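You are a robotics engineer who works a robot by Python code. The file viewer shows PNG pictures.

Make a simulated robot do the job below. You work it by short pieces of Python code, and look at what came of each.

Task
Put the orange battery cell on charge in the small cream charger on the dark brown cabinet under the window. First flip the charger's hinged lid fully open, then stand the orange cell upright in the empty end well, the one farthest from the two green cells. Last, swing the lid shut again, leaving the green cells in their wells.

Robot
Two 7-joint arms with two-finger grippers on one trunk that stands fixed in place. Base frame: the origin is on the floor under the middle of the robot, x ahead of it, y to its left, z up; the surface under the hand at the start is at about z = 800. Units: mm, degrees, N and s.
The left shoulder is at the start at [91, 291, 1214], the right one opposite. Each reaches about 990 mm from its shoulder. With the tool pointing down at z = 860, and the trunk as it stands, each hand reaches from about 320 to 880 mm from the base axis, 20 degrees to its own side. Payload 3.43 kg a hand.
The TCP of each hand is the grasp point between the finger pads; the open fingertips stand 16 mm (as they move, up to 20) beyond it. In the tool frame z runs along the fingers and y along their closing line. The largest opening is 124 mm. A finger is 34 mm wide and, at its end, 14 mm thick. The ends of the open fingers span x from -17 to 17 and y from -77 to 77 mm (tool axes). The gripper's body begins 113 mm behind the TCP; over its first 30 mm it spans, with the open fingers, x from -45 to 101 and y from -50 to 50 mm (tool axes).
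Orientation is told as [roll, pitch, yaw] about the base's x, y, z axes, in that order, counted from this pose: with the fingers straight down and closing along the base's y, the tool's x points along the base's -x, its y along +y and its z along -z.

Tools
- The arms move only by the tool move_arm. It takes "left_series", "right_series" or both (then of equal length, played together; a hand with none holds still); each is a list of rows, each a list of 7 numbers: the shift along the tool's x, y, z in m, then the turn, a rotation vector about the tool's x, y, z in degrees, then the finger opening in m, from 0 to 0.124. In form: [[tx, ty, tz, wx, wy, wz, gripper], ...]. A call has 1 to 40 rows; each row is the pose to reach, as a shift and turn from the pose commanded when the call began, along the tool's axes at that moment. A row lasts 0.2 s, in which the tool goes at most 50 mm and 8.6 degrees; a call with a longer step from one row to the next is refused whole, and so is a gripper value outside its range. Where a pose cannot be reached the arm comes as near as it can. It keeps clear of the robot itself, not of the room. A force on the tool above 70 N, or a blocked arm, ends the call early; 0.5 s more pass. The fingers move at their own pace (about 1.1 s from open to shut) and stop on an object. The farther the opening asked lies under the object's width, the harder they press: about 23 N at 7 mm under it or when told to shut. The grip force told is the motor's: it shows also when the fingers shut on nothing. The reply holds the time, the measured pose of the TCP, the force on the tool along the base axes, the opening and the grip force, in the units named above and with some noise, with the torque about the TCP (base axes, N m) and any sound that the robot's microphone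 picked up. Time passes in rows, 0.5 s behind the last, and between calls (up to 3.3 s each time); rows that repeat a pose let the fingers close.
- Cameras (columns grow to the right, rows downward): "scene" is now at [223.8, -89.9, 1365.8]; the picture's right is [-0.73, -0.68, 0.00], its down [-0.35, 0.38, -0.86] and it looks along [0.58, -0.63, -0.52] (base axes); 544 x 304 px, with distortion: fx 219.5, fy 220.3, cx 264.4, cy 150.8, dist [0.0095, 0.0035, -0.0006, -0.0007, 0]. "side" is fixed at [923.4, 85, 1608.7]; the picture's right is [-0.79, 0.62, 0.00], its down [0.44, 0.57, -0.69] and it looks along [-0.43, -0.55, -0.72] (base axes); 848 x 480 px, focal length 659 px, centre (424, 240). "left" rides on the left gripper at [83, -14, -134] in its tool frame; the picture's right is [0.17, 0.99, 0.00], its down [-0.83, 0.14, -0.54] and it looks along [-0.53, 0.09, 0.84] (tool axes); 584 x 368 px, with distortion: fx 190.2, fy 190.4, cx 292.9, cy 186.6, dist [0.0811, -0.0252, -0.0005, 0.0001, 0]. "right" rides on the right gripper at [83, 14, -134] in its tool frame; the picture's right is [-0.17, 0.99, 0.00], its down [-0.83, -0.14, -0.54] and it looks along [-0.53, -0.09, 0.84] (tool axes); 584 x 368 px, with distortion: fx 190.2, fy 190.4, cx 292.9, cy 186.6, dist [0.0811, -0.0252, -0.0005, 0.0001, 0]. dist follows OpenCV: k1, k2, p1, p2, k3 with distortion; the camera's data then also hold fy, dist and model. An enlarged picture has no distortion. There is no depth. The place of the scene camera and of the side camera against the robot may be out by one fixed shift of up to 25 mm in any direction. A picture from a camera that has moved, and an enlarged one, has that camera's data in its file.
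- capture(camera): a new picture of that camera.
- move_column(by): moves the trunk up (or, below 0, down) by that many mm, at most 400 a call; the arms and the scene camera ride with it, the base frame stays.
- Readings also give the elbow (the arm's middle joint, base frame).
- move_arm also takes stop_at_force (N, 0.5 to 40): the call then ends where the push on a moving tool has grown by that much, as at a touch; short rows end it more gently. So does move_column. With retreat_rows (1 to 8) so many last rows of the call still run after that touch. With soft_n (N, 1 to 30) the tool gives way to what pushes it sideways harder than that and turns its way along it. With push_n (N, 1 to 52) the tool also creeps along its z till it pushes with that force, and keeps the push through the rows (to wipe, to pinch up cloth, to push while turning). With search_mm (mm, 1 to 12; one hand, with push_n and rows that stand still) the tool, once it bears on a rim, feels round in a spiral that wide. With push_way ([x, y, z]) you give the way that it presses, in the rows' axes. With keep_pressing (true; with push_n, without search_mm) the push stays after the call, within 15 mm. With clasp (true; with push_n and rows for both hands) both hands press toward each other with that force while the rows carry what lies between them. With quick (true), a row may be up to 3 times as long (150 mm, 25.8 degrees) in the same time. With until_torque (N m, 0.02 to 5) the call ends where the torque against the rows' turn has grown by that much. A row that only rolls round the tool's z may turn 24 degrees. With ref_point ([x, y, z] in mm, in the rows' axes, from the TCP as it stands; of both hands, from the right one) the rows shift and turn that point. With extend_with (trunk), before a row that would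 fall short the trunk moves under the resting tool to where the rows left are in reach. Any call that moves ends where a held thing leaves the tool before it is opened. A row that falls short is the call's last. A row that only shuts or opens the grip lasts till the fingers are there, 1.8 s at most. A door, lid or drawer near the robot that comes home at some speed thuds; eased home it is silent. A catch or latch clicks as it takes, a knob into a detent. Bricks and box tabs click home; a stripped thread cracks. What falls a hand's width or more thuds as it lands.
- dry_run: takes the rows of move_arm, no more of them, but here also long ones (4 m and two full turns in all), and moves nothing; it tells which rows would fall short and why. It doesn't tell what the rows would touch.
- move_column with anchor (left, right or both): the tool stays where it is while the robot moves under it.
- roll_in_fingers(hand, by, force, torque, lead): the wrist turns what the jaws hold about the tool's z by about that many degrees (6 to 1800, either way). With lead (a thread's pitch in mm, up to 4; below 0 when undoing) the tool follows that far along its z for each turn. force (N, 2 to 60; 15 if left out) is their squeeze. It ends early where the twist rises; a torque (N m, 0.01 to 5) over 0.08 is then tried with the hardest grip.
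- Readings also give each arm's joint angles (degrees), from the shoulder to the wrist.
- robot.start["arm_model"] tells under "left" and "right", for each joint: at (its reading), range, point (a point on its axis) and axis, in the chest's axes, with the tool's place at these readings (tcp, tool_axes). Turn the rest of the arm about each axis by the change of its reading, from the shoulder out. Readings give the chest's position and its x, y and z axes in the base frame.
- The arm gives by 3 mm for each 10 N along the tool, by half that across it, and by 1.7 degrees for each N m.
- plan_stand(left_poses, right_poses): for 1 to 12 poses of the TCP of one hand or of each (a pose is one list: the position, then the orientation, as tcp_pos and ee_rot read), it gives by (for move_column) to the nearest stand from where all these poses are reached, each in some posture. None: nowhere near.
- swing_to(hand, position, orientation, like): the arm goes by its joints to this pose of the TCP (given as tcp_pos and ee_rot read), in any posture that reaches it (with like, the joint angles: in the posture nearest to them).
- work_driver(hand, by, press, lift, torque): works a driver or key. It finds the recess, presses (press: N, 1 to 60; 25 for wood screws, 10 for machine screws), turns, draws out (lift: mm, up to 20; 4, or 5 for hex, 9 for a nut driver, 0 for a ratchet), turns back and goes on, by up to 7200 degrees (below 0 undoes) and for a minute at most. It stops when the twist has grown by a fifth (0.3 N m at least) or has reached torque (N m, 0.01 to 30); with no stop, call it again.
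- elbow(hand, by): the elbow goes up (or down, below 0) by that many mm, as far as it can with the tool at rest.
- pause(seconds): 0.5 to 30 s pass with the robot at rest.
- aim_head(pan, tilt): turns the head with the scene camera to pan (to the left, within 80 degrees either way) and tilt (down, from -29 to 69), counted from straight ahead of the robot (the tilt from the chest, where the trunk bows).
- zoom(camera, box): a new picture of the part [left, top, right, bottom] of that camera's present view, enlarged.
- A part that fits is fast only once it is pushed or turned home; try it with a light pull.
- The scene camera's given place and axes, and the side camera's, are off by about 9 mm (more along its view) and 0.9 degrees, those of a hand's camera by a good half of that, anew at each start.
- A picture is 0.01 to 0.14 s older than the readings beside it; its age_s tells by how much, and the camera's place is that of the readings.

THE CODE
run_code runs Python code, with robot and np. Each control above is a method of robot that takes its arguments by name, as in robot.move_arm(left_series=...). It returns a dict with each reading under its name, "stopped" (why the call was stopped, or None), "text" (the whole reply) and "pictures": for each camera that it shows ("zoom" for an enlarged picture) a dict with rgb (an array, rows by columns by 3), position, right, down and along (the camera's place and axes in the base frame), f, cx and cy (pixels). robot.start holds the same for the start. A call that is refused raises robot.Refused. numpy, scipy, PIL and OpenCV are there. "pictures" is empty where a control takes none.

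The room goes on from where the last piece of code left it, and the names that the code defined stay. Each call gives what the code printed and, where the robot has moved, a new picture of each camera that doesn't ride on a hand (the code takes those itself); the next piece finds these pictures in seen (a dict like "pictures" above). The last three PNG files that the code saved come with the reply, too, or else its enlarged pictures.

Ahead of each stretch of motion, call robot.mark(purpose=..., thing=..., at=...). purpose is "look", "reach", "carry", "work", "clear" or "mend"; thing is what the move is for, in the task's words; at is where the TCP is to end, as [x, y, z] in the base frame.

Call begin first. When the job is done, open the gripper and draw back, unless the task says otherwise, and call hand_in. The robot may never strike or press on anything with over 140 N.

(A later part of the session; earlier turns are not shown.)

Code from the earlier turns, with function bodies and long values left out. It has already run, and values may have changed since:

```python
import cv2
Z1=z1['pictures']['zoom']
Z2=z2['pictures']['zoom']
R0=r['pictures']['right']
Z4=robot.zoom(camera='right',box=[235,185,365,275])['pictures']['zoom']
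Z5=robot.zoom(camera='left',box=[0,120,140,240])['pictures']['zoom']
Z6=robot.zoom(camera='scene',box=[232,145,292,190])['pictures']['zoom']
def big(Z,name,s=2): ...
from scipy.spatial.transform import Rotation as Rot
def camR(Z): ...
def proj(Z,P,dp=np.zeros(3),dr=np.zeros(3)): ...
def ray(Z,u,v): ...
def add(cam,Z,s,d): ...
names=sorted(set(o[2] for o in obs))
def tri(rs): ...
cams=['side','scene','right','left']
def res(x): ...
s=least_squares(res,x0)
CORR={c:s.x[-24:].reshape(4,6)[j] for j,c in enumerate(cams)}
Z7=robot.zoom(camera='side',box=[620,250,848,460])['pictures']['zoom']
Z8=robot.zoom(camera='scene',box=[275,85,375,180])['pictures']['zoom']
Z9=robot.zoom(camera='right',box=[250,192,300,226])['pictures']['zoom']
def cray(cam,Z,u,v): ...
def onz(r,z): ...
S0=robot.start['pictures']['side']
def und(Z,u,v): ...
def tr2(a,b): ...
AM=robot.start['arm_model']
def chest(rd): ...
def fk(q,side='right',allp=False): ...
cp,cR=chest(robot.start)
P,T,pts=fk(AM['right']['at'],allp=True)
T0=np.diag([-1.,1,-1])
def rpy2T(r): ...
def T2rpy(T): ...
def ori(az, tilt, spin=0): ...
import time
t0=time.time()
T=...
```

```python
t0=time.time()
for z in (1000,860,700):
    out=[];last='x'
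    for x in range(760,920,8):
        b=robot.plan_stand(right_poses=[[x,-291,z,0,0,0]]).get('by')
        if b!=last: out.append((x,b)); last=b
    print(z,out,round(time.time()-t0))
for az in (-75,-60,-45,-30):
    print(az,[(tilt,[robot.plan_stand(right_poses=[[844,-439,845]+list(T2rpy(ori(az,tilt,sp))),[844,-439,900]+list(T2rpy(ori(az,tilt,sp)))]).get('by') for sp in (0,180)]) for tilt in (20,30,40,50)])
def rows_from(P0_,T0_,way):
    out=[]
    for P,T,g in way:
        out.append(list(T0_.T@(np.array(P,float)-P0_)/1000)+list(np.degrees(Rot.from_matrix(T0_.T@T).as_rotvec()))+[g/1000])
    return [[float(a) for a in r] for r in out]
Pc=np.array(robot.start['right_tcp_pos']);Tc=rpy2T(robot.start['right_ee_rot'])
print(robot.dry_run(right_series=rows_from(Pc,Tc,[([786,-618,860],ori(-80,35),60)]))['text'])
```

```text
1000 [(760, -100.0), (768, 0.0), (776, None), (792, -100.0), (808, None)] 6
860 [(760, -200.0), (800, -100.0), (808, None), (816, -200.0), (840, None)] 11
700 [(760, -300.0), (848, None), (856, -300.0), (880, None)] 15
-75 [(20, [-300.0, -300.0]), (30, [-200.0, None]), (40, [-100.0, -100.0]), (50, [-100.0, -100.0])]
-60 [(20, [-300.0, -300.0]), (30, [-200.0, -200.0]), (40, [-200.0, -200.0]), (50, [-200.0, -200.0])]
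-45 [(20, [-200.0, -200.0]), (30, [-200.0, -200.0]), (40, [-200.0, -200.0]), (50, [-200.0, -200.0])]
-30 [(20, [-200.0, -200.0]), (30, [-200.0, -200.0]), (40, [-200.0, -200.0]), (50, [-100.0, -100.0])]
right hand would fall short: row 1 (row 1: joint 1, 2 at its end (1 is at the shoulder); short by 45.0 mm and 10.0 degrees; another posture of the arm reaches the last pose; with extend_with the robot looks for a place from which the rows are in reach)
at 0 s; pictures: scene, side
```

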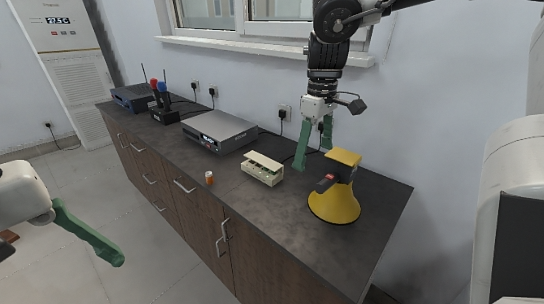

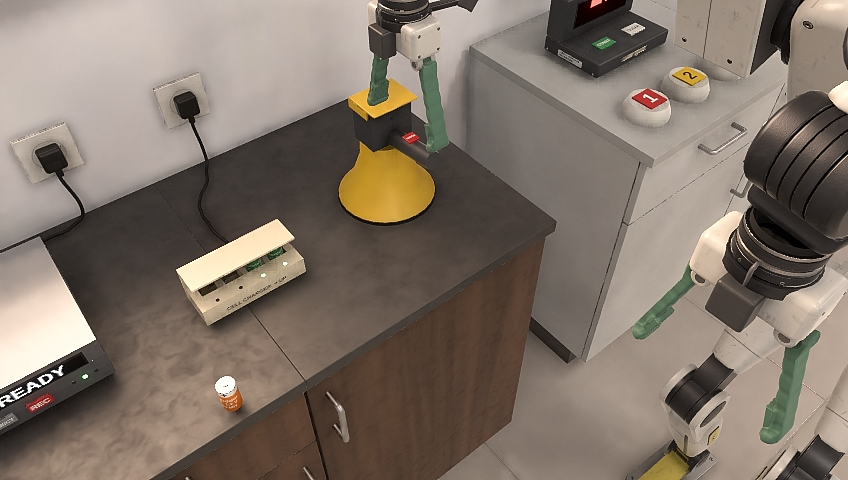

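```python
LIM=np.array(AM['right']['range'])
_p=np.array(AM['right']['point']);_a=np.array(AM['right']['axis']);_a/=np.linalg.norm(_a,axis=1)[:,None];_at=np.array(AM['right']['at'])
_K=[np.array([[0,-a[2],a[1]],[a[2],0,-a[0]],[-a[1],a[0],0]]) for a in _a]
_tcp=np.array(AM['right']['tcp']);_TA=np.array(AM['right']['tool_axes']).T
def fkb(q,ch):
    R=ch[1].copy();t=ch[0].copy();pts=[];ax=[]
    for i in range(7):
        pts.append(R@_p[i]+t);ax.append(R@_a[i])
        th=np.radians(q[i]-_at[i]);Ri=np.eye(3)+np.sin(th)*_K[i]+(1-np.cos(th))*_K[i]@_K[i]
        t=t+R@(_p[i]-Ri@_p[i]);R=R@Ri
    return R@_tcp+t,R@_TA,np.array(pts),np.array(ax)
def ik(P,T,q,ch,n=60):
    q=np.array(q,float)
    for it in range(n):
        p,R,pts,ax=fkb(q,ch)
        e=np.concatenate([(P-p)/300,Rot.from_matrix(T@R.T).as_rotvec()])
        if np.linalg.norm(e)<1e-4:break
        J=np.vstack([np.cross(ax,p-pts).T/300,ax.T]); act=np.ones(7)
        for _ in range(3):
            Ja=J*act; dq=np.degrees(Ja.T@np.linalg.solve(Ja@Ja.T+1e-3*np.eye(6),e))
            bad=((q<=LIM[:,0])&(dq<0))|((q>=LIM[:,1])&(dq>0))
            if not bad.any():break
            act[bad]=0
        dq*=min(1,20/max(1e-9,np.abs(dq).max())); q=np.clip(q+dq,LIM[:,0],LIM[:,1])
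    return q,np.linalg.norm(e)
def chg(by):
    return cp+np.array([-0.25*by,0,by]),Rot.from_euler('y',-0.04*by,degrees=True).as_matrix()@cR
rng=np.random.default_rng(0)
def sols(P,T,ch,N=60):
    out=[]
    for _ in range(N):
        q,e=ik(np.array(P,float),T,rng.uniform(LIM[:,0],LIM[:,1]),ch)
        if e<1e-3 and all(np.abs(q-o).max()>25 for o in out): out.append(q)
    return sorted(out,key=lambda q:q[2])
np.set_printoptions(suppress=True,linewidth=160)
print(robot.dry_run(right_series=rows_from(Pc,Tc,[([600,-500,1060],ori(-80,35,-80),60)])).keys())
for by in (-100,-200):
  for nm,P,T in [('lid',[755,-585,890],ori(-85,60,-90)),('well75',[786,-614,862],ori(-85,75,180)),('well30',[786,-612,865],ori(-85,30,180)),('cell75',[844,-439,846],ori(-55,75,180))]:
    print(by,nm)
    for q in sols(P,T,chg(by)): print('   ',q.round(0),'elbow',fkb(q,chg(by))[2][3].round(0))
```

```text
dict_keys(['stopped', 'text', 'right hand would fall short', 'pictures'])
-100 lid
    [ 100.   38.  -63.   72.   22. -113.  -13.] elbow [ 411. -504.  983.]
    [  96.   36.  -49.   73.   -6. -113.    6.] elbow [ 406. -498.  964.]
    [  94.   32.  -36.   70.  -34. -114.   25.] elbow [ 413. -479.  952.]
    [ 104.  -14.   40.   56.   77.    5. -124.] elbow [ 474. -219.  988.]
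    [142. -17. 142.  71. -24.  35. 165.] elbow [ 484. -200. 1185.]
-100 well75
    [ 119.    9. -117.   12.  -80.  -50.    4.] elbow [ 495. -322. 1046.]
    [ 103.   23.  -85.   36.   67.  -98. -136.] elbow [ 453. -410.  967.]
    [ 104.   31.  -84.   52.   36. -103. -106.] elbow [ 436. -464.  984.]
    [ 103.   33.  -70.   56.  -13. -104.  -67.] elbow [ 430. -477.  986.]
    [111.  23. -69.  33. -70. -95. -15.] elbow [ 471. -415. 1027.]
    [ 104.   31.  -63.   51.  -39. -103.  -46.] elbow [ 440. -463.  992.]
    [ 101.    8.  -47.   15.   80.  -60. -157.] elbow [ 472. -319.  967.]
    [ 107.    1.  -21.    2.   78.  -33. -158.] elbow [ 489. -290. 1012.]
    [104.  -8.  46.  36.  67.  25. 161.] elbow [ 479. -258.  985.]
    [108. -16.  71.  50.  42.  39. 136.] elbow [ 476. -213.  998.]
    [117. -19. 106.  57.  -2.  45. 101.] elbow [ 483. -195. 1044.]
    [124. -10. 143.  47. -50.  36.  61.] elbow [ 497. -245. 1072.]
-100 well30
    [129.  21. -58.   2. -72. -59. -39.] elbow [ 484. -404. 1142.]
    [ 108.   19.  -31.   30.   66.  -97. -165.] elbow [ 475. -401. 1022.]
    [  98.   27.  -15.   53.  -10. -105. -100.] elbow [ 436. -456.  974.]
    [ 104.   26.   -8.   43.  -49. -103.  -67.] elbow [ 450. -455. 1009.]
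    [131.  10.  99.  17.  73.  35. 140.] elbow [ 487. -392. 1138.]
    [146.   4. 147.  53.   2.  49.  74.] elbow [ 486. -333. 1213.]
-100 cell75
    [ 130.    7. -137.   57.  -81.  -43.   29.] elbow [ 501. -316. 1114.]
    [ 102.   22.  -92.   60.   75.  -91. -142.] elbow [ 450. -406.  955.]
    [105.  31. -84.  75.  -3. -96. -75.] elbow [ 437. -464.  985.]
    [106.  27. -75.  68. -53. -95. -33.] elbow [ 452. -438.  993.]
    [ 82.  -1. -23.  59.  78. -33. 172.] elbow [ 409. -269.  862.]
    [ 82. -22.  19.  67.  56.  -2. 149.] elbow [ 393. -160.  878.]
-200 lid
    [ 112.  -14.   33.   66.   84.    2. -136.] elbow [ 506. -214.  917.]
    [159. -18. 144.  80. -25.  34. 158.] elbow [ 479. -189. 1163.]
-200 well75
    [ 117.   41.  -85.   70.   26. -114. -104.] elbow [ 444. -518.  939.]
    [ 111.   40.  -66.   72.   -8. -113.  -80.] elbow [ 438. -518.  916.]
    [104.  -4.  13.  51.  84.  -4. 155.] elbow [ 496. -270.  865.]
    [109. -17.  46.  61.  62.  21. 139.] elbow [ 497. -203.  894.]
    [ -63.  139.   95.   70.   26. -114. -104.] elbow [ 444. -518.  940.]
    [145. -14. 146.  66. -47.  30.  61.] elbow [ 512. -215. 1076.]
-200 well30
    [ 151.   19. -147.   29.  -83.   23.   -2.] elbow [ 496. -398. 1115.]
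    [147.  -0. 102.  44.  67.  38. 120.] elbow [ 510. -320. 1115.]
    [162.   2. 147.  61.  -1.  52.  67.] elbow [ 481. -321. 1187.]
-200 cell75
    [ 151.    6. -147.   75.  -84.  -30.   37.] elbow [ 509. -312. 1119.]
    [ 123.   32. -106.   81.   60. -108. -128.] elbow [ 478. -468.  956.]
    [ 110.   36.  -73.   87.   -7. -104.  -82.] elbow [ 452. -493.  906.]
    [ 105.   31.  -55.   83.  -48. -107.  -55.] elbow [ 458. -466.  879.]
    [ 88.  -7. -12.  75.  82. -28. 147.] elbow [ 441. -236.  776.]
    [ 88. -23.  14.  80.  64.  -9. 135.] elbow [ 426. -148.  794.]
    [ -60.  146.   81.   84.   47. -106. -119.] elbow [ 470. -480.  946.]
    [ -65.  144.   95.   87.   17. -104.  -98.] elbow [ 457. -494.  923.]
at 0 s; pictures: scene, side
```

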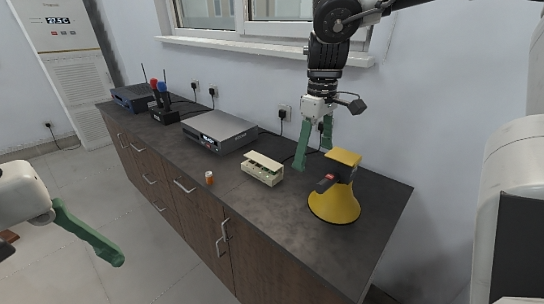

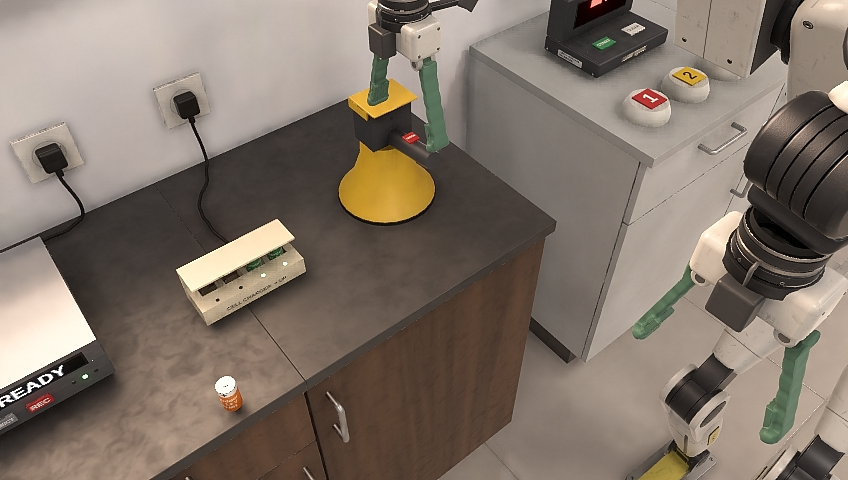

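```python
ch0=chg(0); q0=np.array(AM['right']['at'])
def ony(r,y): p,d=r; return p+d*(y-p[1])/d[1]
Za=robot.zoom(camera='scene',box=[246,155,282,177])['pictures']['zoom']; big(Za,'za.png')
Zb=robot.zoom(camera='left',box=[0,150,45,215])['pictures']['zoom']; big(Zb,'zb.png')
for P,T in [([720,-520,1080],ori(-85,60,90)),([700,-500,1120],ori(-80,60,90))]:
    for q in sols(P,T,ch0,100):
        tr=np.array([fkb(q0+(q-q0)*u,ch0)[0] for u in np.linspace(0,1,21)])
        d=np.array(P)-tr[0];d/=np.linalg.norm(d); dev=np.linalg.norm(np.cross(tr-tr[0],d),axis=1).max()
        print(q.round(0),'elbow',fkb(q,ch0)[2][3].round(0),'dev',round(dev),'zmin',tr[:,2].min().round(0),'mid',tr[10].round(0))
    print()
```

```text
[107. -22.  41.  64.  81.  13.  48.] elbow [ 448. -164. 1137.] dev 498 zmin 1046.0 mid [ 547. -765. 1487.]
at 0 s; pictures: za.png, zb.png
```

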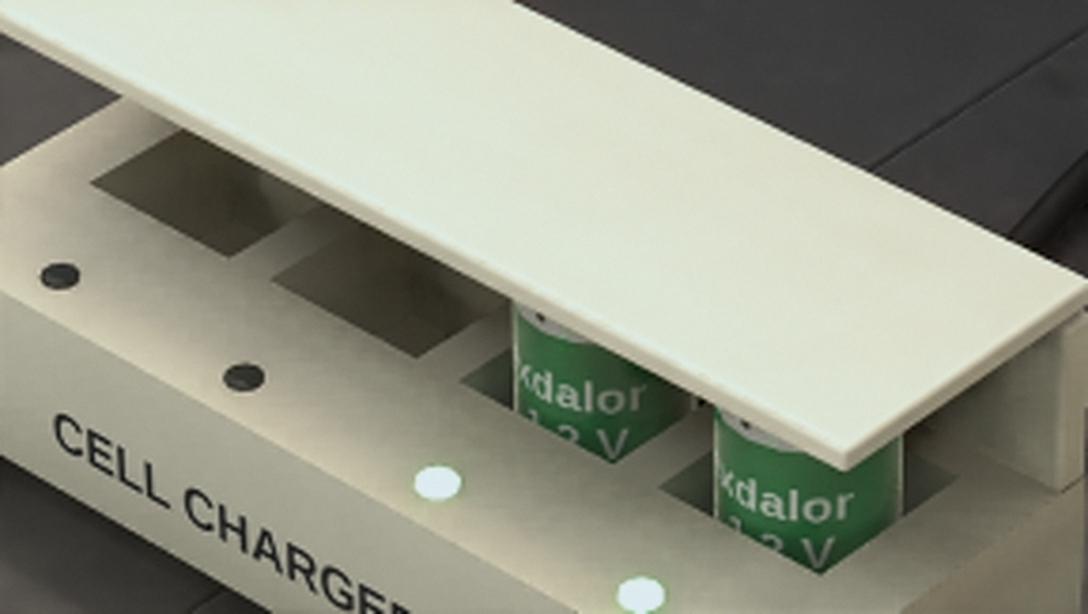

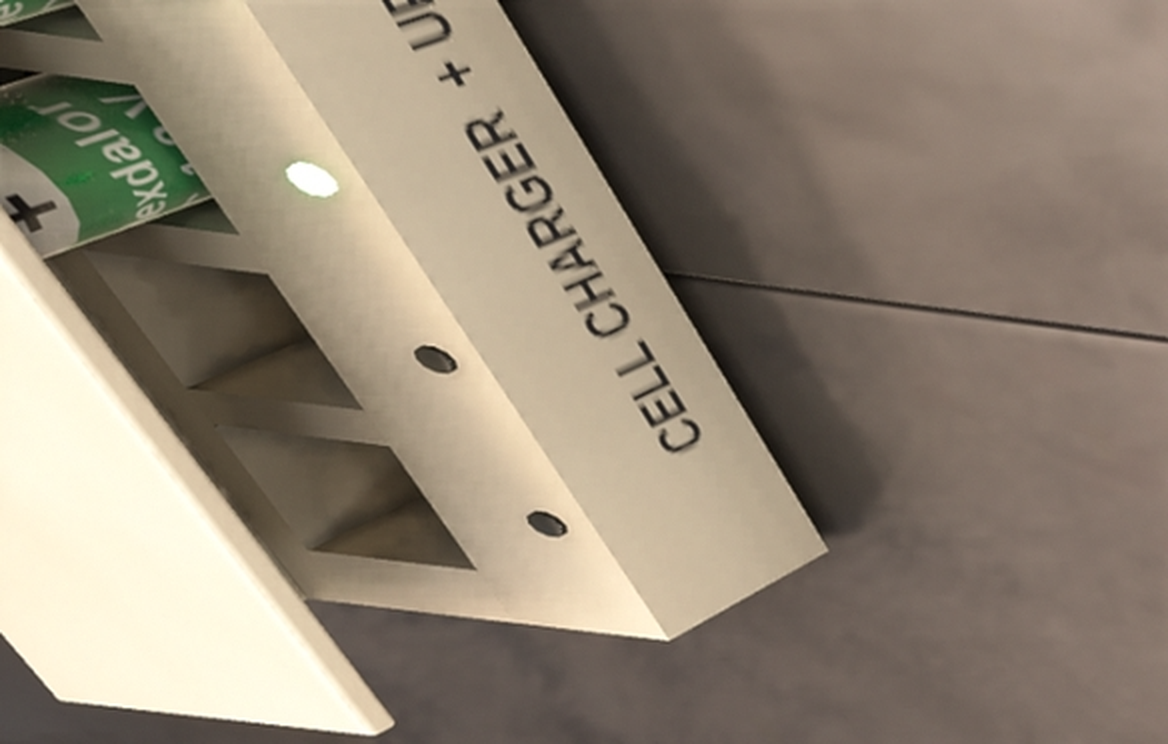

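```python
print('well floor',ony(cray('scene',Za,414/2,317/2),-632.5),ony(cray('scene',Z6,421/2,246/2),-632.5),'green band edge',ony(cray('left',Zb,57/2,197/2),-604.7))
MEG=np.array([[x,y,1010] for x in np.linspace(390,475,5) for y in np.linspace(-680,-607,4)]+[[432,y,985] for y in np.linspace(-607,-520,6)],float)
def segd(a,b,X):
    t=np.clip((X-a)@(b-a)/((b-a)@(b-a)),0,1); return np.linalg.norm(X-(a+t[:,None]*(b-a)),axis=1).min()
def megd(q,ch):
    p,R,pts,ax=fkb(q,ch); return min(segd(pts[1],pts[3],MEG),segd(pts[3],pts[4],MEG),segd(pts[4],pts[5],MEG))
def sols2(P,T,ch,N=25):
    lo=LIM[:,0].copy();hi=LIM[:,1].copy();lo[1]=120;hi[0]=20;lo[2]=0;hi[2]=120;lo[3]=40;hi[3]=110
    out=[]
    for _ in range(N):
        q,e=ik(np.array(P,float),T,rng.uniform(lo,hi),ch)
        if e<1e-3 and q[1]>90: out.append(q)
    return out
for by in (-100,-200,-300):
  for az in (-80,-70,-60):
    for tilt in (30,45,60,75):
        o=sols2([786,-614,862],ori(az,tilt,180),chg(by),14)
        if o:
            q=max(o,key=lambda q:megd(q,chg(by))); print(by,az,tilt,q.round(0),fkb(q,chg(by))[2][3].round(0),round(megd(q,chg(by))))
```

```text
well floor [ 762.02520058 -632.5         818.68907428] [ 799.71205733 -632.5         818.50051035] green band edge [ 709.4850725  -604.7         855.81708204]
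-100 -70 30 [-49. 147.  88.  35. -83. -27. -20.] [ 455. -474. 1137.] 160
-100 -70 45 [-43. 147.  62.  55. -78. -25.   2.] [ 451. -477. 1158.] 179
-100 -60 30 [-32. 147.  39.  57. -63.   6.  -5.] [ 435. -484. 1211.] 222
-100 -60 45 [-31. 147.  37.  70. -63. -14.   6.] [ 433. -485. 1215.] 217
-100 -60 60 [-37. 147.  43.  74. -69. -36.  14.] [ 443. -483. 1184.] 190
-100 -60 75 [-48. 147.  53.  71. -79. -58.  20.] [ 452. -479. 1126.] 144
-200 -80 60 [ -66.  139.  106.   72.   47. -114. -130.] [ 438. -523.  931.] 51
-200 -80 75 [ -66.  136.  101.   77.   16. -111.  -98.] [ 427. -537.  931.] 53
-200 -70 30 [-25. 147.  56.  48. -84.  -1.  -9.] [ 454. -479. 1133.] 148
-200 -70 45 [-23. 147.  49.  65. -82. -14.   6.] [ 449. -481. 1142.] 156
-200 -70 60 [ -66.  135.  102.   78.   65. -111. -148.] [ 424. -540.  933.] 52
-200 -70 75 [ -66.  130.   97.   86.   27. -105. -107.] [ 402. -565.  937.] 53
-200 -60 30 [-15. 147.  34.  63. -68.  11.  -6.] [ 427. -486. 1179.] 186
-200 -60 45 [-13. 147.  32.  77. -67.  -8.   7.] [ 422. -487. 1187.] 193
-200 -60 60 [-17. 147.  35.  84. -73. -28.  17.] [ 435. -485. 1165.] 174
-200 -60 75 [ -66.  126.   91.   91.   51.  -98. -127.] [ 383. -582.  939.] 58
-300 -70 60 [ -64.  132.  124.   89.   28. -115. -131.] [ 431. -561.  840.] 135
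-300 -70 75 [ -66.  128.  122.   94.   -3. -111.  -99.] [ 413. -576.  836.] 137
-300 -60 30 [ -3. 147.  39.  60. -79.  13. -14.] [ 426. -484. 1116.] 127
-300 -60 45 [  2. 147.  32.  79. -73.  -2.   2.] [ 408. -487. 1136.] 146
-300 -60 60 [ -0. 147.  33.  88. -77. -21.  13.] [ 416. -486. 1127.] 137
-300 -60 75 [ -65.  122.  115.  101.   21. -103. -118.] [ 384. -602.  845.] 130
at 0 s; pictures: none, as the robot has not moved
```

```python
from scipy.optimize import minimize
def chg(by,kp=0.05):
    return cp+np.array([-0.35*by,0,by]),Rot.from_euler('y',-kp*by,degrees=True).as_matrix()@cR
def best(P,T,ch,qi=(-30,140,40,70,-65,-14,6)):
    P=np.array(P,float)
    def eq(x):
        p,R,_,_=fkb(x[:7]*50,ch); return np.concatenate([(P-p)/300,Rot.from_matrix(T@R.T).as_rotvec()])
    def iq(x): return np.concatenate([x[:7]-LIM[:,0]/50-x[7],LIM[:,1]/50-x[:7]-x[7]])
    r=minimize(lambda x:-x[7],np.append(np.array(qi)/50,0),constraints=[{'type':'eq','fun':eq},{'type':'ineq','fun':iq}],method='SLSQP',options={'maxiter':60})
    ok=np.linalg.norm(eq(r.x))<1e-3
    return (r.x[7]*50 if ok else -99),r.x[:7]*50
t0=time.time()
for by in (-50,-100,-150,-200):
    print('by',by)
    for tilt in (15,25,35,45,60,75):
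        print('  tilt',tilt,'well',[round(best([786,-612,864],ori(az,tilt,180),chg(by))[0]) for az in (-80,-75,-70,-65,-60)],'cell',[round(best([840,-436,848],ori(az,tilt,180),chg(by))[0]) for az in (-45,-30,-15,0,15)],round(time.time()-t0))
```

```text
by -50
  tilt 15 well [-14, -13, -12, -10, -9] cell [-21, -16, -12, -10, -10] 1
  tilt 25 well [-16, -12, -7, 0, 2] cell [-10, -3, 1, 4, 5] 1
  tilt 35 well [-14, -2, 1, 4, 7] cell [-6, 2, 8, 12, 14] 1
  tilt 45 well [-4, -2, 2, 6, 9] cell [-4, 6, 12, 16, 18] 1
  tilt 60 well [-6, -3, 1, 4, 7] cell [-3, 7, 14, 18, 20] 2
  tilt 75 well [-7, -5, -3, 1, 4] cell [-3, 6, 11, -83, 15] 2
by -100
  tilt 15 well [-13, -11, -9, -7, -5] cell [-17, -11, -7, -5, -5] 2
  tilt 25 well [-11, -3, 0, 3, 5] cell [-7, 0, 4, 7, 8] 3
  tilt 35 well [-4, -1, 3, 6, 8] cell [-3, 5, 11, 15, 17] 3
  tilt 45 well [-4, -1, 2, 6, 9] cell [-2, 8, 15, 20, 23] 3
  tilt 60 well [-7, -4, -1, 3, 7] cell [-2, 10, 19, 24, 26] 3
  tilt 75 well [-6, -8, -6, -3, 1] cell [-2, 11, -99, -76, 23] 4
by -150
  tilt 15 well [-11, -9, -7, -4, -2] cell [-12, -7, -4, -2, -2] 4
  tilt 25 well [-5, -1, 1, 4, 6] cell [-4, 2, 6, 9, 11] 4
  tilt 35 well [-3, 0, 3, 6, 8] cell [-2, 6, 13, 17, 19] 4
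  tilt 45 well [-4, -1, 2, 5, 8] cell [-1, 9, 17, 23, 26] 5
  tilt 60 well [-8, -5, -2, 2, 5] cell [-3, 12, 22, 28, 31] 5
  tilt 75 well [-13, -10, -8, -5, -1] cell [-10, 14, -89, -73, 31] 5
by -200
  tilt 15 well [-10, -8, -5, -3, 0] cell [-10, -5, -2, 0, 0] 6
  tilt 25 well [-4, -1, 1, 3, 5] cell [-4, 2, 7, 10, 12] 6
  tilt 35 well [-3, 0, 2, 5, 7] cell [-1, 6, 13, 18, 21] 6
  tilt 45 well [-4, -1, 2, 4, 7] cell [-1, 8, 18, 25, 28] 7
  tilt 60 well [-8, -5, -2, 1, 4] cell [-4, 9, 24, 32, 35] 7
  tilt 75 well [-13, -11, -8, -5, -2] cell [-11, 9, -88, -67, 37] 8
at 0 s; pictures: none, as the robot has not moved
```

```python
def onplane_tool(r,P,T,ax,val):
    p=T.T@(r[0]-P);d=T.T@r[1]; return p+d*(val-p[ax])/d[ax]
for nm,(u,v),xv in [('pivL',(368,688),15),('pivR',(846,651),15),('tipL',(428,352),12),('tipR',(762,304),12),('padL top',(462,400),13),('padR top',(738,362),13),('padL top far',(458,454),-13),('padR top far',(750,415),-13)]:
    print(nm,onplane_tool(cray('right',R0,*und(R0,u/2,v/2)),Pc,Tc,0,xv).round(1))
for nm,(u,v),xv in [('piv',(479,240),15),('tipcorner',(400,545),10),('tipcorner2',(340,528),-10),('padtop',(425,460),13),('padtop b',(524,332),-13),('padbot b',(522,385),-13)]:
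    print(nm,onplane_tool(cray('scene',Z8,u/2,v/2),Pc,Tc,0,xv).round(1))
ch=chg(-150)
for spin in (-90,90):
  for tilt in (50,60,70):
    for az in (-60,-50,-40,-30):
        T=ori(az,tilt,spin); sg=1 if T[2,1]<0 else -1
        o=[]
        for tip in ([735,-540,865],[748,-598,853],[748,-655,915]):
            P=np.array(tip)-T@np.array([0,sg*40,13]); m,q=best(P,T,ch,(-30,140,40,70,-65,-14,100 if spin<0 else -80)); o.append((round(m),round(megd(q,ch))))
        print(spin,tilt,az,o,q.round(0))
```

```text
pivL [  15.   -33.5 -109.4]
pivR [  15.    39.5 -109. ]
tipL [ 12.  -71.   14.9]
tipR [12.  74.6 14.2]
padL top [ 13.  -42.6 -28.6]
padR top [ 13.   51.6 -27.8]
padL top far [-13.  -53.5 -26.8]
padR top far [-13.   58.1 -24.6]
piv [  15.    44.8 -109.1]
tipcorner [10.  66.9  8.2]
tipcorner2 [-10.   77.6   4.4]
padtop [ 13.   60.8 -27.7]
padtop b [-13.  -55.6 -26. ]
padbot b [-13.  -61.1   2.1]
-90 50 -60 [(2, 228), (8, 204), (11, 222)] [ -9. 136.  38.  82. -73. -19.  90.]
-90 50 -50 [(8, 217), (14, 187), (17, 206)] [ -5. 130.  38.  88. -67. -22.  79.]
-90 50 -40 [(15, 199), (22, 163), (24, 185)] [ -2. 123.  38.  92. -60. -23.  66.]
-90 50 -30 [(23, 176), (29, 138), (30, 165)] [  0. 117.  38.  94. -54. -20.  52.]
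-90 60 -60 [(-2, 229), (4, 200), (9, 218)] [-10. 138.  35.  89. -75. -30. 100.]
-90 60 -50 [(4, 213), (12, 179), (17, 191)] [ -6. 130.  36.  96. -67. -35.  87.]
-90 60 -40 [(13, 186), (23, 149), (27, 159)] [ -2. 120.  37. 100. -57. -37.  69.]
-90 60 -30 [(25, 152), (35, 106), (36, 130)] [  0. 111.  38. 102. -48. -35.  49.]
-90 70 -60 [(-9, 230), (-2, 200), (5, 210)] [-12. 142.  32.  94. -79. -40. 112.]
-90 70 -50 [(-3, 216), (7, 173), (15, 182)] [ -8. 132.  33. 101. -69. -48.  96.]
-90 70 -40 [(7, 180), (22, 126), (31, 135)] [ -6. 116.  39. 106. -53. -53.  67.]
-90 70 -30 [(25, 104), (31, 51), (36, 77)] [-30.  99.  73. 108. -39. -50.  33.]
90 50 -60 [(2, 228), (8, 204), (11, 222)] [ -9. 136.  38.  82. -73. -19. -90.]
90 50 -50 [(8, 217), (14, 187), (17, 206)] [  -5.  130.   38.   88.  -67.  -22. -101.]
90 50 -40 [(15, 199), (22, 163), (24, 185)] [  -2.  123.   38.   92.  -60.  -23. -114.]
90 50 -30 [(23, 176), (29, 138), (30, 165)] [   0.  117.   38.   93.  -54.  -20. -128.]
90 60 -60 [(-2, 229), (4, 200), (9, 218)] [-10. 138.  35.  89. -75. -30. -80.]
90 60 -50 [(4, 213), (12, 179), (17, 191)] [ -6. 130.  36.  96. -67. -35. -93.]
90 60 -40 [(13, 186), (23, 149), (27, 159)] [  -2.  120.   37.  100.  -57.  -37. -111.]
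90 60 -30 [(25, 152), (35, 106), (36, 130)] [   0.  111.   38.  102.  -48.  -35. -131.]
90 70 -60 [(-9, 230), (-2, 200), (5, 210)] [-12. 142.  32.  94. -79. -40. -68.]
90 70 -50 [(-3, 216), (7, 173), (15, 182)] [ -8. 132.  33. 101. -69. -48. -84.]
90 70 -40 [(7, 180), (22, 126), (31, 135)] [  -6.  116.   39.  106.  -53.  -53. -113.]
90 70 -30 [(25, 104), (31, 52), (35, 95)] [   5.  108.   28.  109.  -33.  -47. -137.]
at 0 s; pictures: none, as the robot has not moved
```

```python
Zc=robot.zoom(camera='right',box=[345,140,425,220])['pictures']['zoom']; big(Zc,'zc.png')
Zd=robot.zoom(camera='side',box=[400,90,470,165])['pictures']['zoom']; big(Zd,'zd.png',1)
Ze=robot.zoom(camera='scene',box=[50,200,140,280])['pictures']['zoom']; big(Ze,'ze.png')
```

```text
at 0 s; pictures: zc.png, zd.png, ze.png
```

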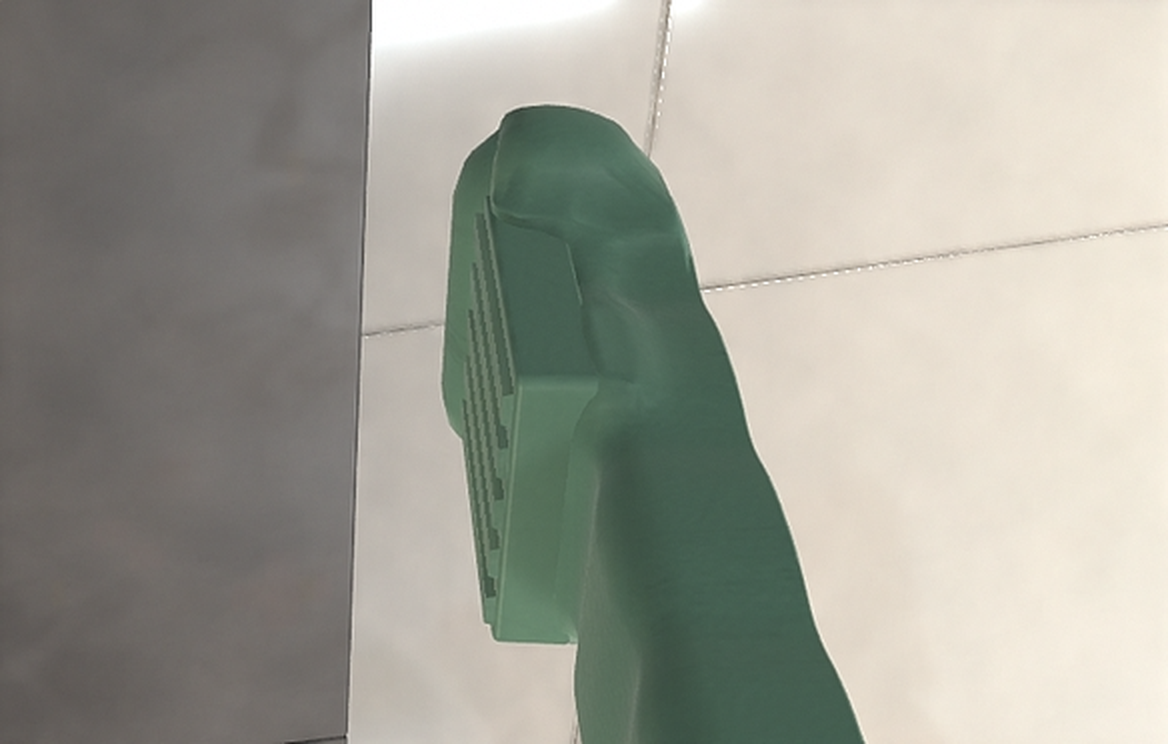

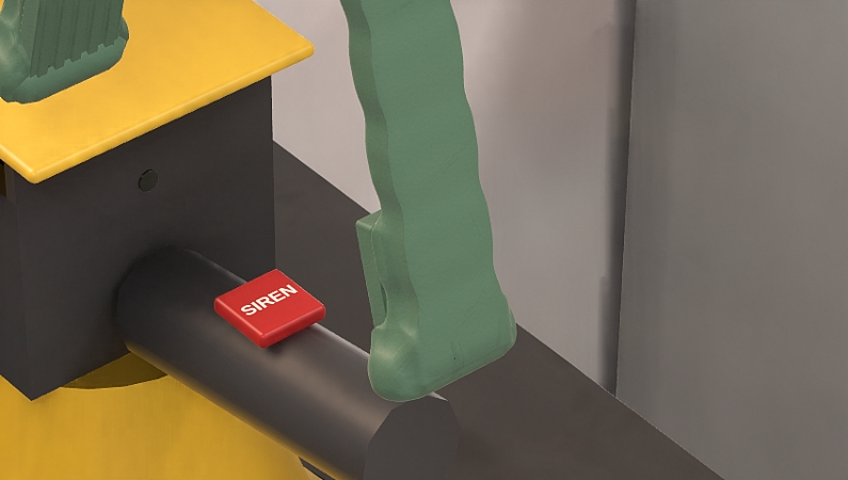

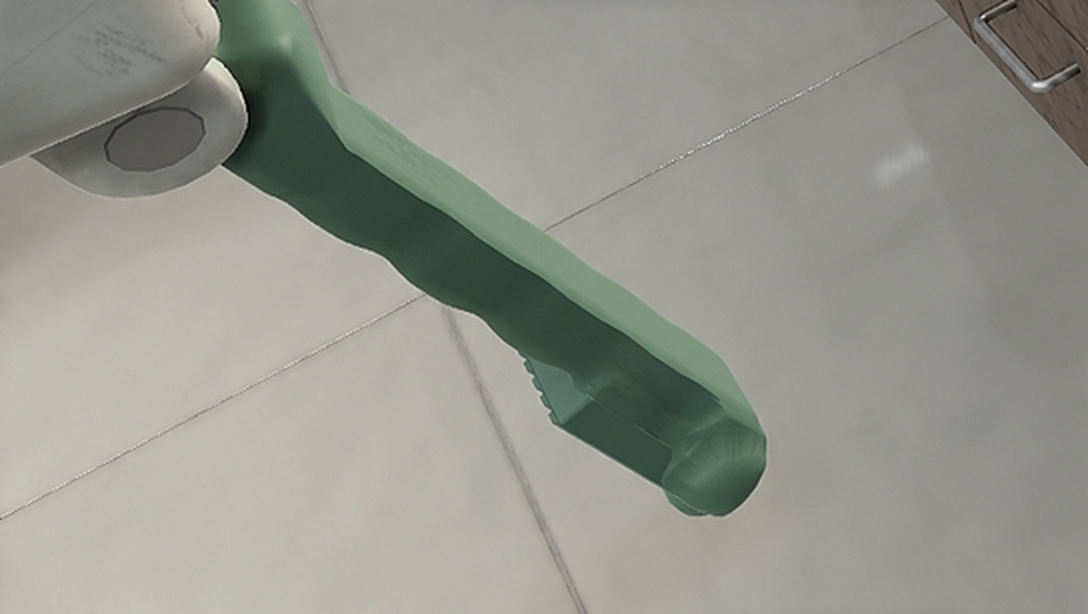

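```python
for xv in (12,14):
  for nm,(u,v),sg in [('pad top near',(517,378),1),('pad bot near',(489,198),1),('pad top far',(490,630),-1),('pad bot far',(462,425),-1),('pad back near',(598,378),1)]:
    print(xv,nm,onplane_tool(cray('right',Zc,u/2,v/2),Pc,Tc,0,xv*sg).round(1))
PIV=np.array([37.,-109.])
def finger(w):
    # sample points of +y finger in tool frame at opening w
    pts=[]
    for x in (-10,0,10):
        for a in np.radians(np.arange(0,360,20)):
            for b in np.radians((-90,-60,-30,0,30,60,90)):
                pts.append([x+7*np.sin(b),70+7*np.cos(b)*np.cos(a),9+7*np.cos(b)*np.sin(a)])
    for x in (-13,0,13):
        for u in np.linspace(0,1,16): pts.append([x,62.5-8*u,5-32*u])
        for u in np.linspace(0,1,30):
            pts.append([x,77-22*u,5-105*u]); pts.append([x,61-26*u,-27-70*u])
    pts=np.array(pts); L=np.hypot(25,109); d=np.arcsin((w/2-37)/L)-np.arcsin(25/L)
    r=pts[:,1:]-PIV; pts[:,1]=PIV[0]+r[:,0]*np.cos(d)+r[:,1]*np.sin(d); pts[:,2]=PIV[1]-r[:,0]*np.sin(d)+r[:,1]*np.cos(d)
    r=np.array([70,9])-PIV; c=PIV+np.array([r[0]*np.cos(d)+r[1]*np.sin(d),-r[0]*np.sin(d)+r[1]*np.cos(d)])
    return pts,c
print([ (w,finger(w)[1].round(1)) for w in (124,70,26,0)])
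HY,HZ=-643.,871.5
def lid_angle(Pw):
    r=Pw[:,1:]-[HY,HZ]; rho=np.hypot(*r.T); m=rho<51
    if not m.any(): return None
    a=np.degrees(np.arctan2(r[m,1],r[m,0])+np.arcsin(1.5/rho[m])); i=a.argmax(); return round(a[i]),round(rho[m][i])
for az,tilt,w in [(-50,55,70),(-45,55,70),(-50,55,124)]:
    T=ori(az,tilt,-90); sg=1 if T[2,1]<0 else -1
    F,c=finger(w); F=F*[1,sg,1]
    ends=[T@np.array([e,sg*c[0],c[1]]) for e in (-10,10)]; lead=min(ends,key=lambda v:v[1]); print(az,tilt,w,sg,(T.T@lead).round(1))
    for ang in (-25,-20,-10,0,20,40,60,80,100):
        tip=np.array([745,HY+48*np.cos(np.radians(ang)),HZ+48*np.sin(np.radians(ang))]); Pw=(tip-lead)+F@T.T
        print('  ',ang,tip.round(0),lid_angle(Pw),Pw[:,2].min().round(1))
```

```text
12 pad top near [ 12.   56.8 -27.1]
12 pad bot near [12.  64.2  0.2]
12 pad top far [-12.   56.8 -26. ]
12 pad bot far [-12.   64.    2.2]
12 pad back near [ 12.   61.8 -28.5]
14 pad top near [ 14.   55.6 -30.1]
14 pad bot near [14.  62.8 -3.6]
14 pad top far [-14.   57.7 -23.8]
14 pad bot far [-14.   65.1   5.1]
14 pad back near [ 14.   60.5 -31.4]
[(124, array([70.,  9.])), (70, array([40.6, 13.5])), (26, array([16.4, 11.8])), (0, array([2. , 8.4]))]
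-50 55 70 1 [10.  40.6 13.5]
   -25 [ 745. -599.  851.] (-3, 51) 844.2
   -20 [ 745. -598.  855.] (0, 51) 848.1
   -10 [ 745. -596.  863.] (6, 50) 856.2
   0 [ 745. -595.  872.] (14, 51) 864.5
   20 [ 745. -598.  888.] (31, 51) 880.9
   40 [ 745. -606.  902.] (50, 47) 895.4
   60 [ 745. -619.  913.] (70, 48) 906.1
   80 [ 745. -635.  919.] (90, 48) 911.8
   100 [ 745. -651.  919.] (110, 46) 911.8
-45 55 70 1 [10.  40.6 13.5]
   -25 [ 745. -599.  851.] (-3, 50) 844.2
   -20 [ 745. -598.  855.] (0, 50) 848.1
   -10 [ 745. -596.  863.] (6, 50) 856.2
   0 [ 745. -595.  872.] (14, 50) 864.5
   20 [ 745. -598.  888.] (31, 50) 880.9
   40 [ 745. -606.  902.] (50, 47) 895.4
   60 [ 745. -619.  913.] (70, 48) 906.1
   80 [ 745. -635.  919.] (90, 48) 911.8
   100 [ 745. -651.  919.] (110, 46) 911.8
-50 55 124 1 [10. 70.  9.]
   -25 [ 745. -599.  851.] (5, 51) 844.2
   -20 [ 745. -598.  855.] (6, 50) 848.1
   -10 [ 745. -596.  863.] (11, 51) 856.2
   0 [ 745. -595.  872.] (17, 50) 864.5
   20 [ 745. -598.  888.] (33, 51) 880.9
   40 [ 745. -606.  902.] (50, 48) 895.4
   60 [ 745. -619.  913.] (70, 48) 906.1
   80 [ 745. -635.  919.] (90, 47) 911.8
   100 [ 745. -651.  919.] (110, 47) 911.8
at 0 s; pictures: none, as the robot has not moved
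```

```python
from scipy.spatial.transform import Slerp, RotationSpline
from scipy.interpolate import PchipInterpolator, CubicSpline
CUR={'P':Pc.copy(),'T':Tc.copy(),'g':124.}
def path(keys,step=30,astep=6.5,nmin=3,ease=True):
    ks=[(CUR['P'],CUR['T'],CUR['g'])]+[(np.array(p,float),T,g) for p,T,g in keys]
    d=[max(np.linalg.norm(b[0]-a[0])/step,np.degrees(Rot.from_matrix(a[1].T@b[1]).magnitude())/astep,1e-3) for a,b in zip(ks,ks[1:])]
    s=np.concatenate([[0],np.cumsum(d)])
    fp=PchipInterpolator(s,[k[0] for k in ks]); fr=Slerp(s,Rot.from_matrix([k[1] for k in ks]))
    n=max(nmin,int(np.ceil(s[-1]+(2 if ease else 0))))
    w=np.ones(n)
    if ease: w=np.minimum(1,np.minimum(np.arange(1,n+1),np.arange(n,0,-1))/3)
    u=np.clip(np.cumsum(w)/w.sum()*s[-1],0,s[-1])
    return [(fp(t),fr(t).as_matrix(),float(np.interp(t,s,[k[2] for k in ks]))) for t in u]
def dry(way): return robot.dry_run(right_series=rows_from(CUR['P'],CUR['T'],way))['text']
def show(r):
    for k in ('stopped','time','right_tcp_pos','right_ee_rot','right_ft_force','right_wrist_torque','right_width','right_gripper_force','right_joint angles','right_elbow','chest position'): print(k,r.get(k))
    for k in r:
        if k not in robot.start: print(k,r[k])
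def go(way,**kw):
    global LAST
    r=robot.move_arm(right_series=rows_from(CUR['P'],CUR['T'],way),**kw); LAST=r
    if r['stopped']: CUR.update(P=np.array(r['right_tcp_pos']),T=rpy2T(r['right_ee_rot']),g=way[-1][2])
    else: CUR.update(P=np.array(way[-1][0]),T=way[-1][1],g=way[-1][2])
    show(r); print('aim',np.round(way[-1][0],1),T2rpy(way[-1][1]).round(1))
    return r
TL=ori(-48,57,-90); LEAD=np.array([10,40.6,13.5])
Ppre=np.array([700,-540,885])-TL@LEAD
Tm=Slerp([0,1],Rot.from_matrix([Tc,TL]))(0.25).as_matrix()
way=path([([545,-532,1075],Tm,110),(Ppre+[0,0,150],TL,70)],step=35)
print(Ppre,len(way),dry(way))
print(best(Ppre+[0,0,150],TL,chg(0),(-30,140,40,70,-65,-14,100)),best(Ppre,TL,chg(-150),(-30,140,40,70,-65,-14,100)))
for P,T,g in way:
    F=finger(g)[0]; H=np.vstack([F,F*[1,-1,1],[[101,14,-120],[101,14,-160],[45,50,-113],[45,-50,-113]]])@T.T+P
    print(P.round(0),round(min(np.linalg.norm(H-m,axis=1).min() for m in MEG)),end='; ')
```

```text
[ 714.65156299 -541.32744372  926.40265203] 13 every row is in reach
(np.float64(6.198760561465885), array([-21.71495924, 140.80123944,  44.6824725 ,  99.99010544, -77.80123944, -32.62562849, 104.22192097])) (np.float64(5.905650792739672), array([ -6.40741296, 141.09434921,  36.11915795, 111.87937901, -78.09434921, -31.24838491, 113.54794103]))
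[ 477. -534. 1052.] 28; [ 497. -533. 1061.] 43; [ 525. -532. 1072.] 73; [ 551. -532. 1075.] 98; [ 575. -532. 1075.] 123; [ 599. -533. 1076.] 147; [ 621. -533. 1076.] 160; [ 643. -534. 1076.] 172; [ 663. -535. 1076.] 175; [ 682. -537. 1076.] 173; [ 699. -539. 1076.] 172; [ 710. -540. 1076.] 171; [ 715. -541. 1076.] 170;
at 0 s; pictures: scene, side
```

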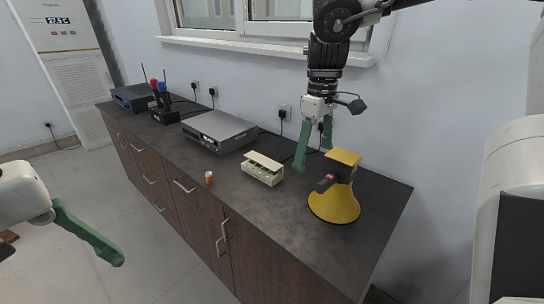

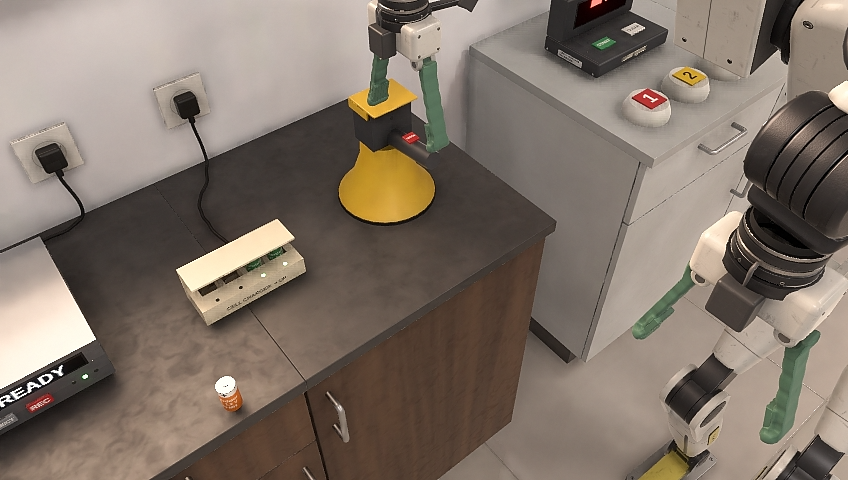

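```python
Ppre=np.array([718,-555,888])-TL@LEAD
way=path([([545,-532,1078],Tm,110),(Ppre+[0,0,150],TL,70)],step=35)
d=dry(way); print(d)
if 'every row' in d:
    robot.mark(purpose='reach',thing="charger's lid",at=[float(a) for a in Ppre])
    r=go(way)
    print(r['text'])
    RD1=r; R1=robot.capture(camera='right')['pictures']['right']; big(R1,'r1.png')
```

```text
every row is in reach
stopped None
time 3.2
right_tcp_pos [733.6, -557.0, 1077.7]
right_ee_rot [-57.0, -0.1, 41.9]
right_ft_force [-0.2, 0.5, -0.1]
right_wrist_torque [0.04, 0.01, 0.01]
right_width 68.8
right_gripper_force 0.0
right_joint angles [-19.9, 143.3, 38.1, 95.9, -70.4, -29.7, 101.1]
right_elbow [360.0, -503.6, 1389.3]
chest position [73.4, 0.5, 1225.3]
right joints allow a turn about the tool's z of [70.0, -270.0]
aim [ 732.7 -556.3 1079.4] [-57.  -0.  42.]
time: 3.2
left_tcp_pos: [512.8, -16.1, 1076.0]
left_ee_rot: [0.1, 0.0, -0.1]
left_ft_force: [0.4, 0.0, 0.6]
left_wrist_torque: [0.0, 0.0, 0.02]
left_width: 124.0
left_gripper_force: 0.1
left_joint angles: [166.0, -3.0, -115.6, 94.0, -58.5, 41.4, -171.3]
left_elbow: [377.0, 240.4, 1469.0]
right_tcp_pos: [733.6, -557.0, 1077.7]
right_ee_rot: [-57.0, -0.1, 41.9]
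right_ft_force: [-0.2, 0.5, -0.1]
right_wrist_torque: [0.04, 0.01, 0.01]
right_width: 68.8
right_gripper_force: 0.0
right_joint angles: [-19.9, 143.3, 38.1, 95.9, -70.4, -29.7, 101.1]
right_elbow: [360.0, -503.6, 1389.3]
right joints allow a turn about the tool's z of: [70.0, -270.0]
trunk travel left (down, up): [-368.0, 223.0]
chest position: [73.4, 0.5, 1225.3]
chest axes: [[0.8437, 0.0001, -0.5369], [0.0, 1.0, 0.0001], [0.5369, -0.0001, 0.8437]]
head pan, tilt: [-47.2, 31.1]
at 3 s; pictures: scene, side, r1.png
```

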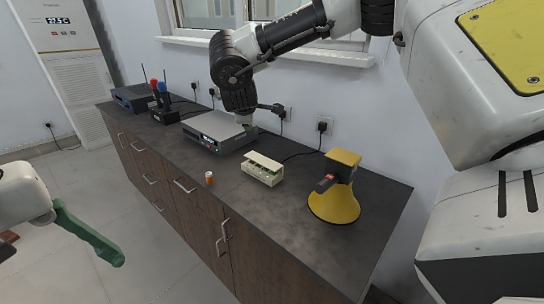

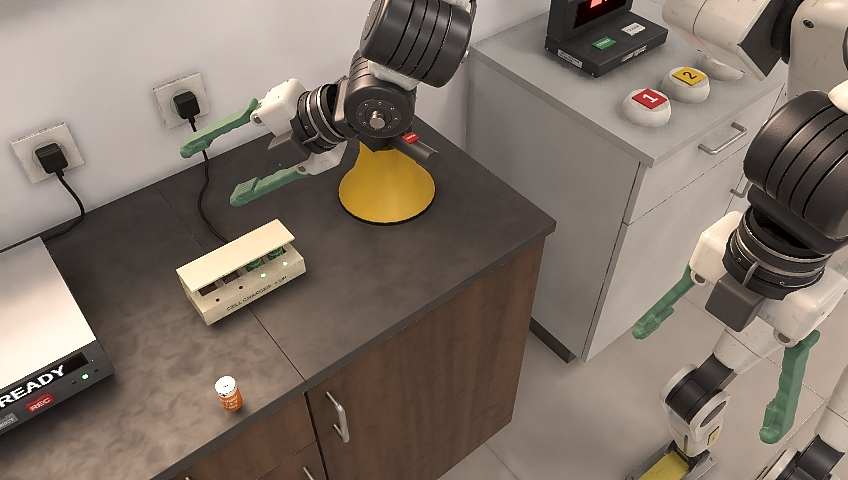

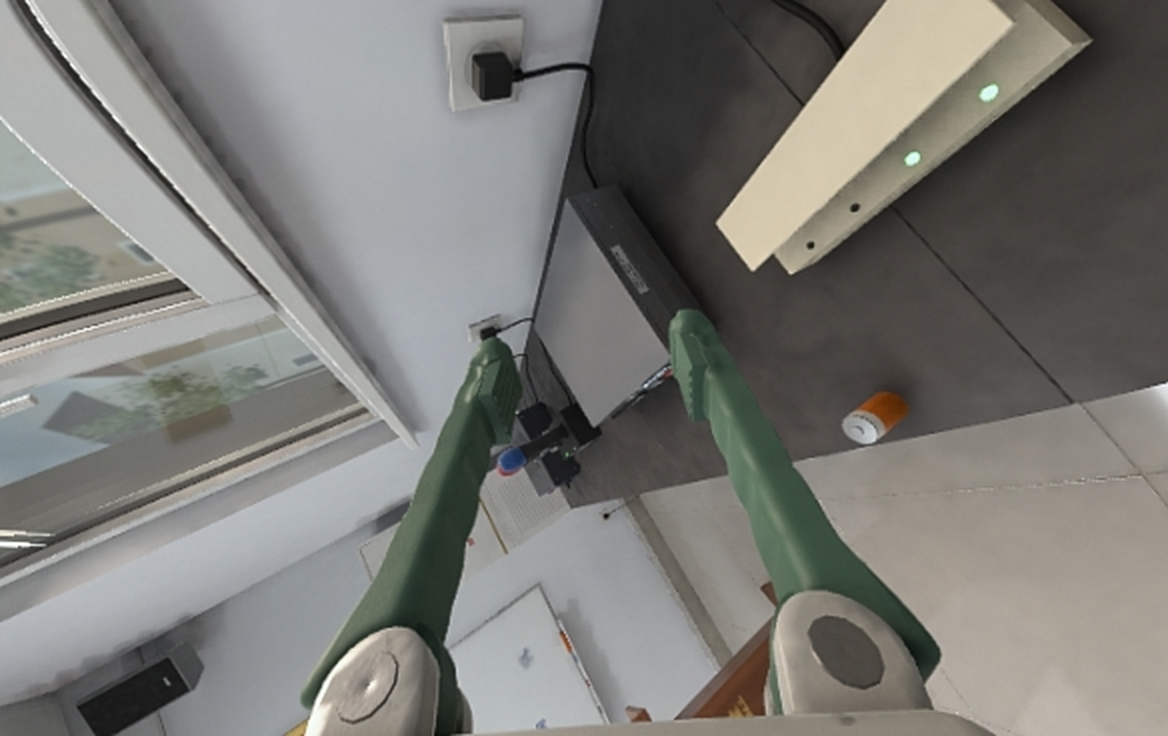

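```python
R1a=robot.zoom(camera='right',box=[350,10,560,145])['pictures']['zoom']; big(R1a,'r1a.png')
R1b=robot.zoom(camera='right',box=[405,185,470,232])['pictures']['zoom']; big(R1b,'r1b.png')
robot.mark(purpose='reach',thing="charger's lid",at=[float(a) for a in Ppre])
r=robot.move_column(by=-150); print(r['text']); RD2=r
R2=robot.capture(camera='right')['pictures']['right']; big(R2,'r2.png')
```

```text
time: 5.7
left_tcp_pos: [513.1, -15.6, 927.3]
left_ee_rot: [0.1, 0.0, -0.1]
left_ft_force: [0.1, 0.2, 0.2]
left_wrist_torque: [-0.01, 0.01, 0.02]
left_width: 124.0
left_gripper_force: 0.0
left_joint angles: [168.0, 0.0, -105.4, 98.4, -68.5, 35.9, -169.9]
left_elbow: [427.6, 263.3, 1299.8]
right_tcp_pos: [732.4, -556.8, 929.3]
right_ee_rot: [-57.2, 0.0, 42.0]
right_ft_force: [-0.1, -0.7, 0.1]
right_wrist_torque: [-0.02, -0.03, 0.02]
right_width: 68.8
right_gripper_force: 0.1
right_joint angles: [-7.6, 144.6, 30.9, 103.3, -68.8, -28.8, 106.9]
right_elbow: [376.2, -499.6, 1266.2]
trunk travel left (down, up): [-218.0, 373.0]
chest position: [107.3, -0.5, 1081.0]
chest axes: [[0.7712, -0.0001, -0.6366], [0.0001, 1.0, 0.0], [0.6366, 0.0, 0.7712]]
head pan, tilt: [-47.2, 31.1]
at 6 s; pictures: scene, side, r1a.png, r1b.png, r2.png
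```

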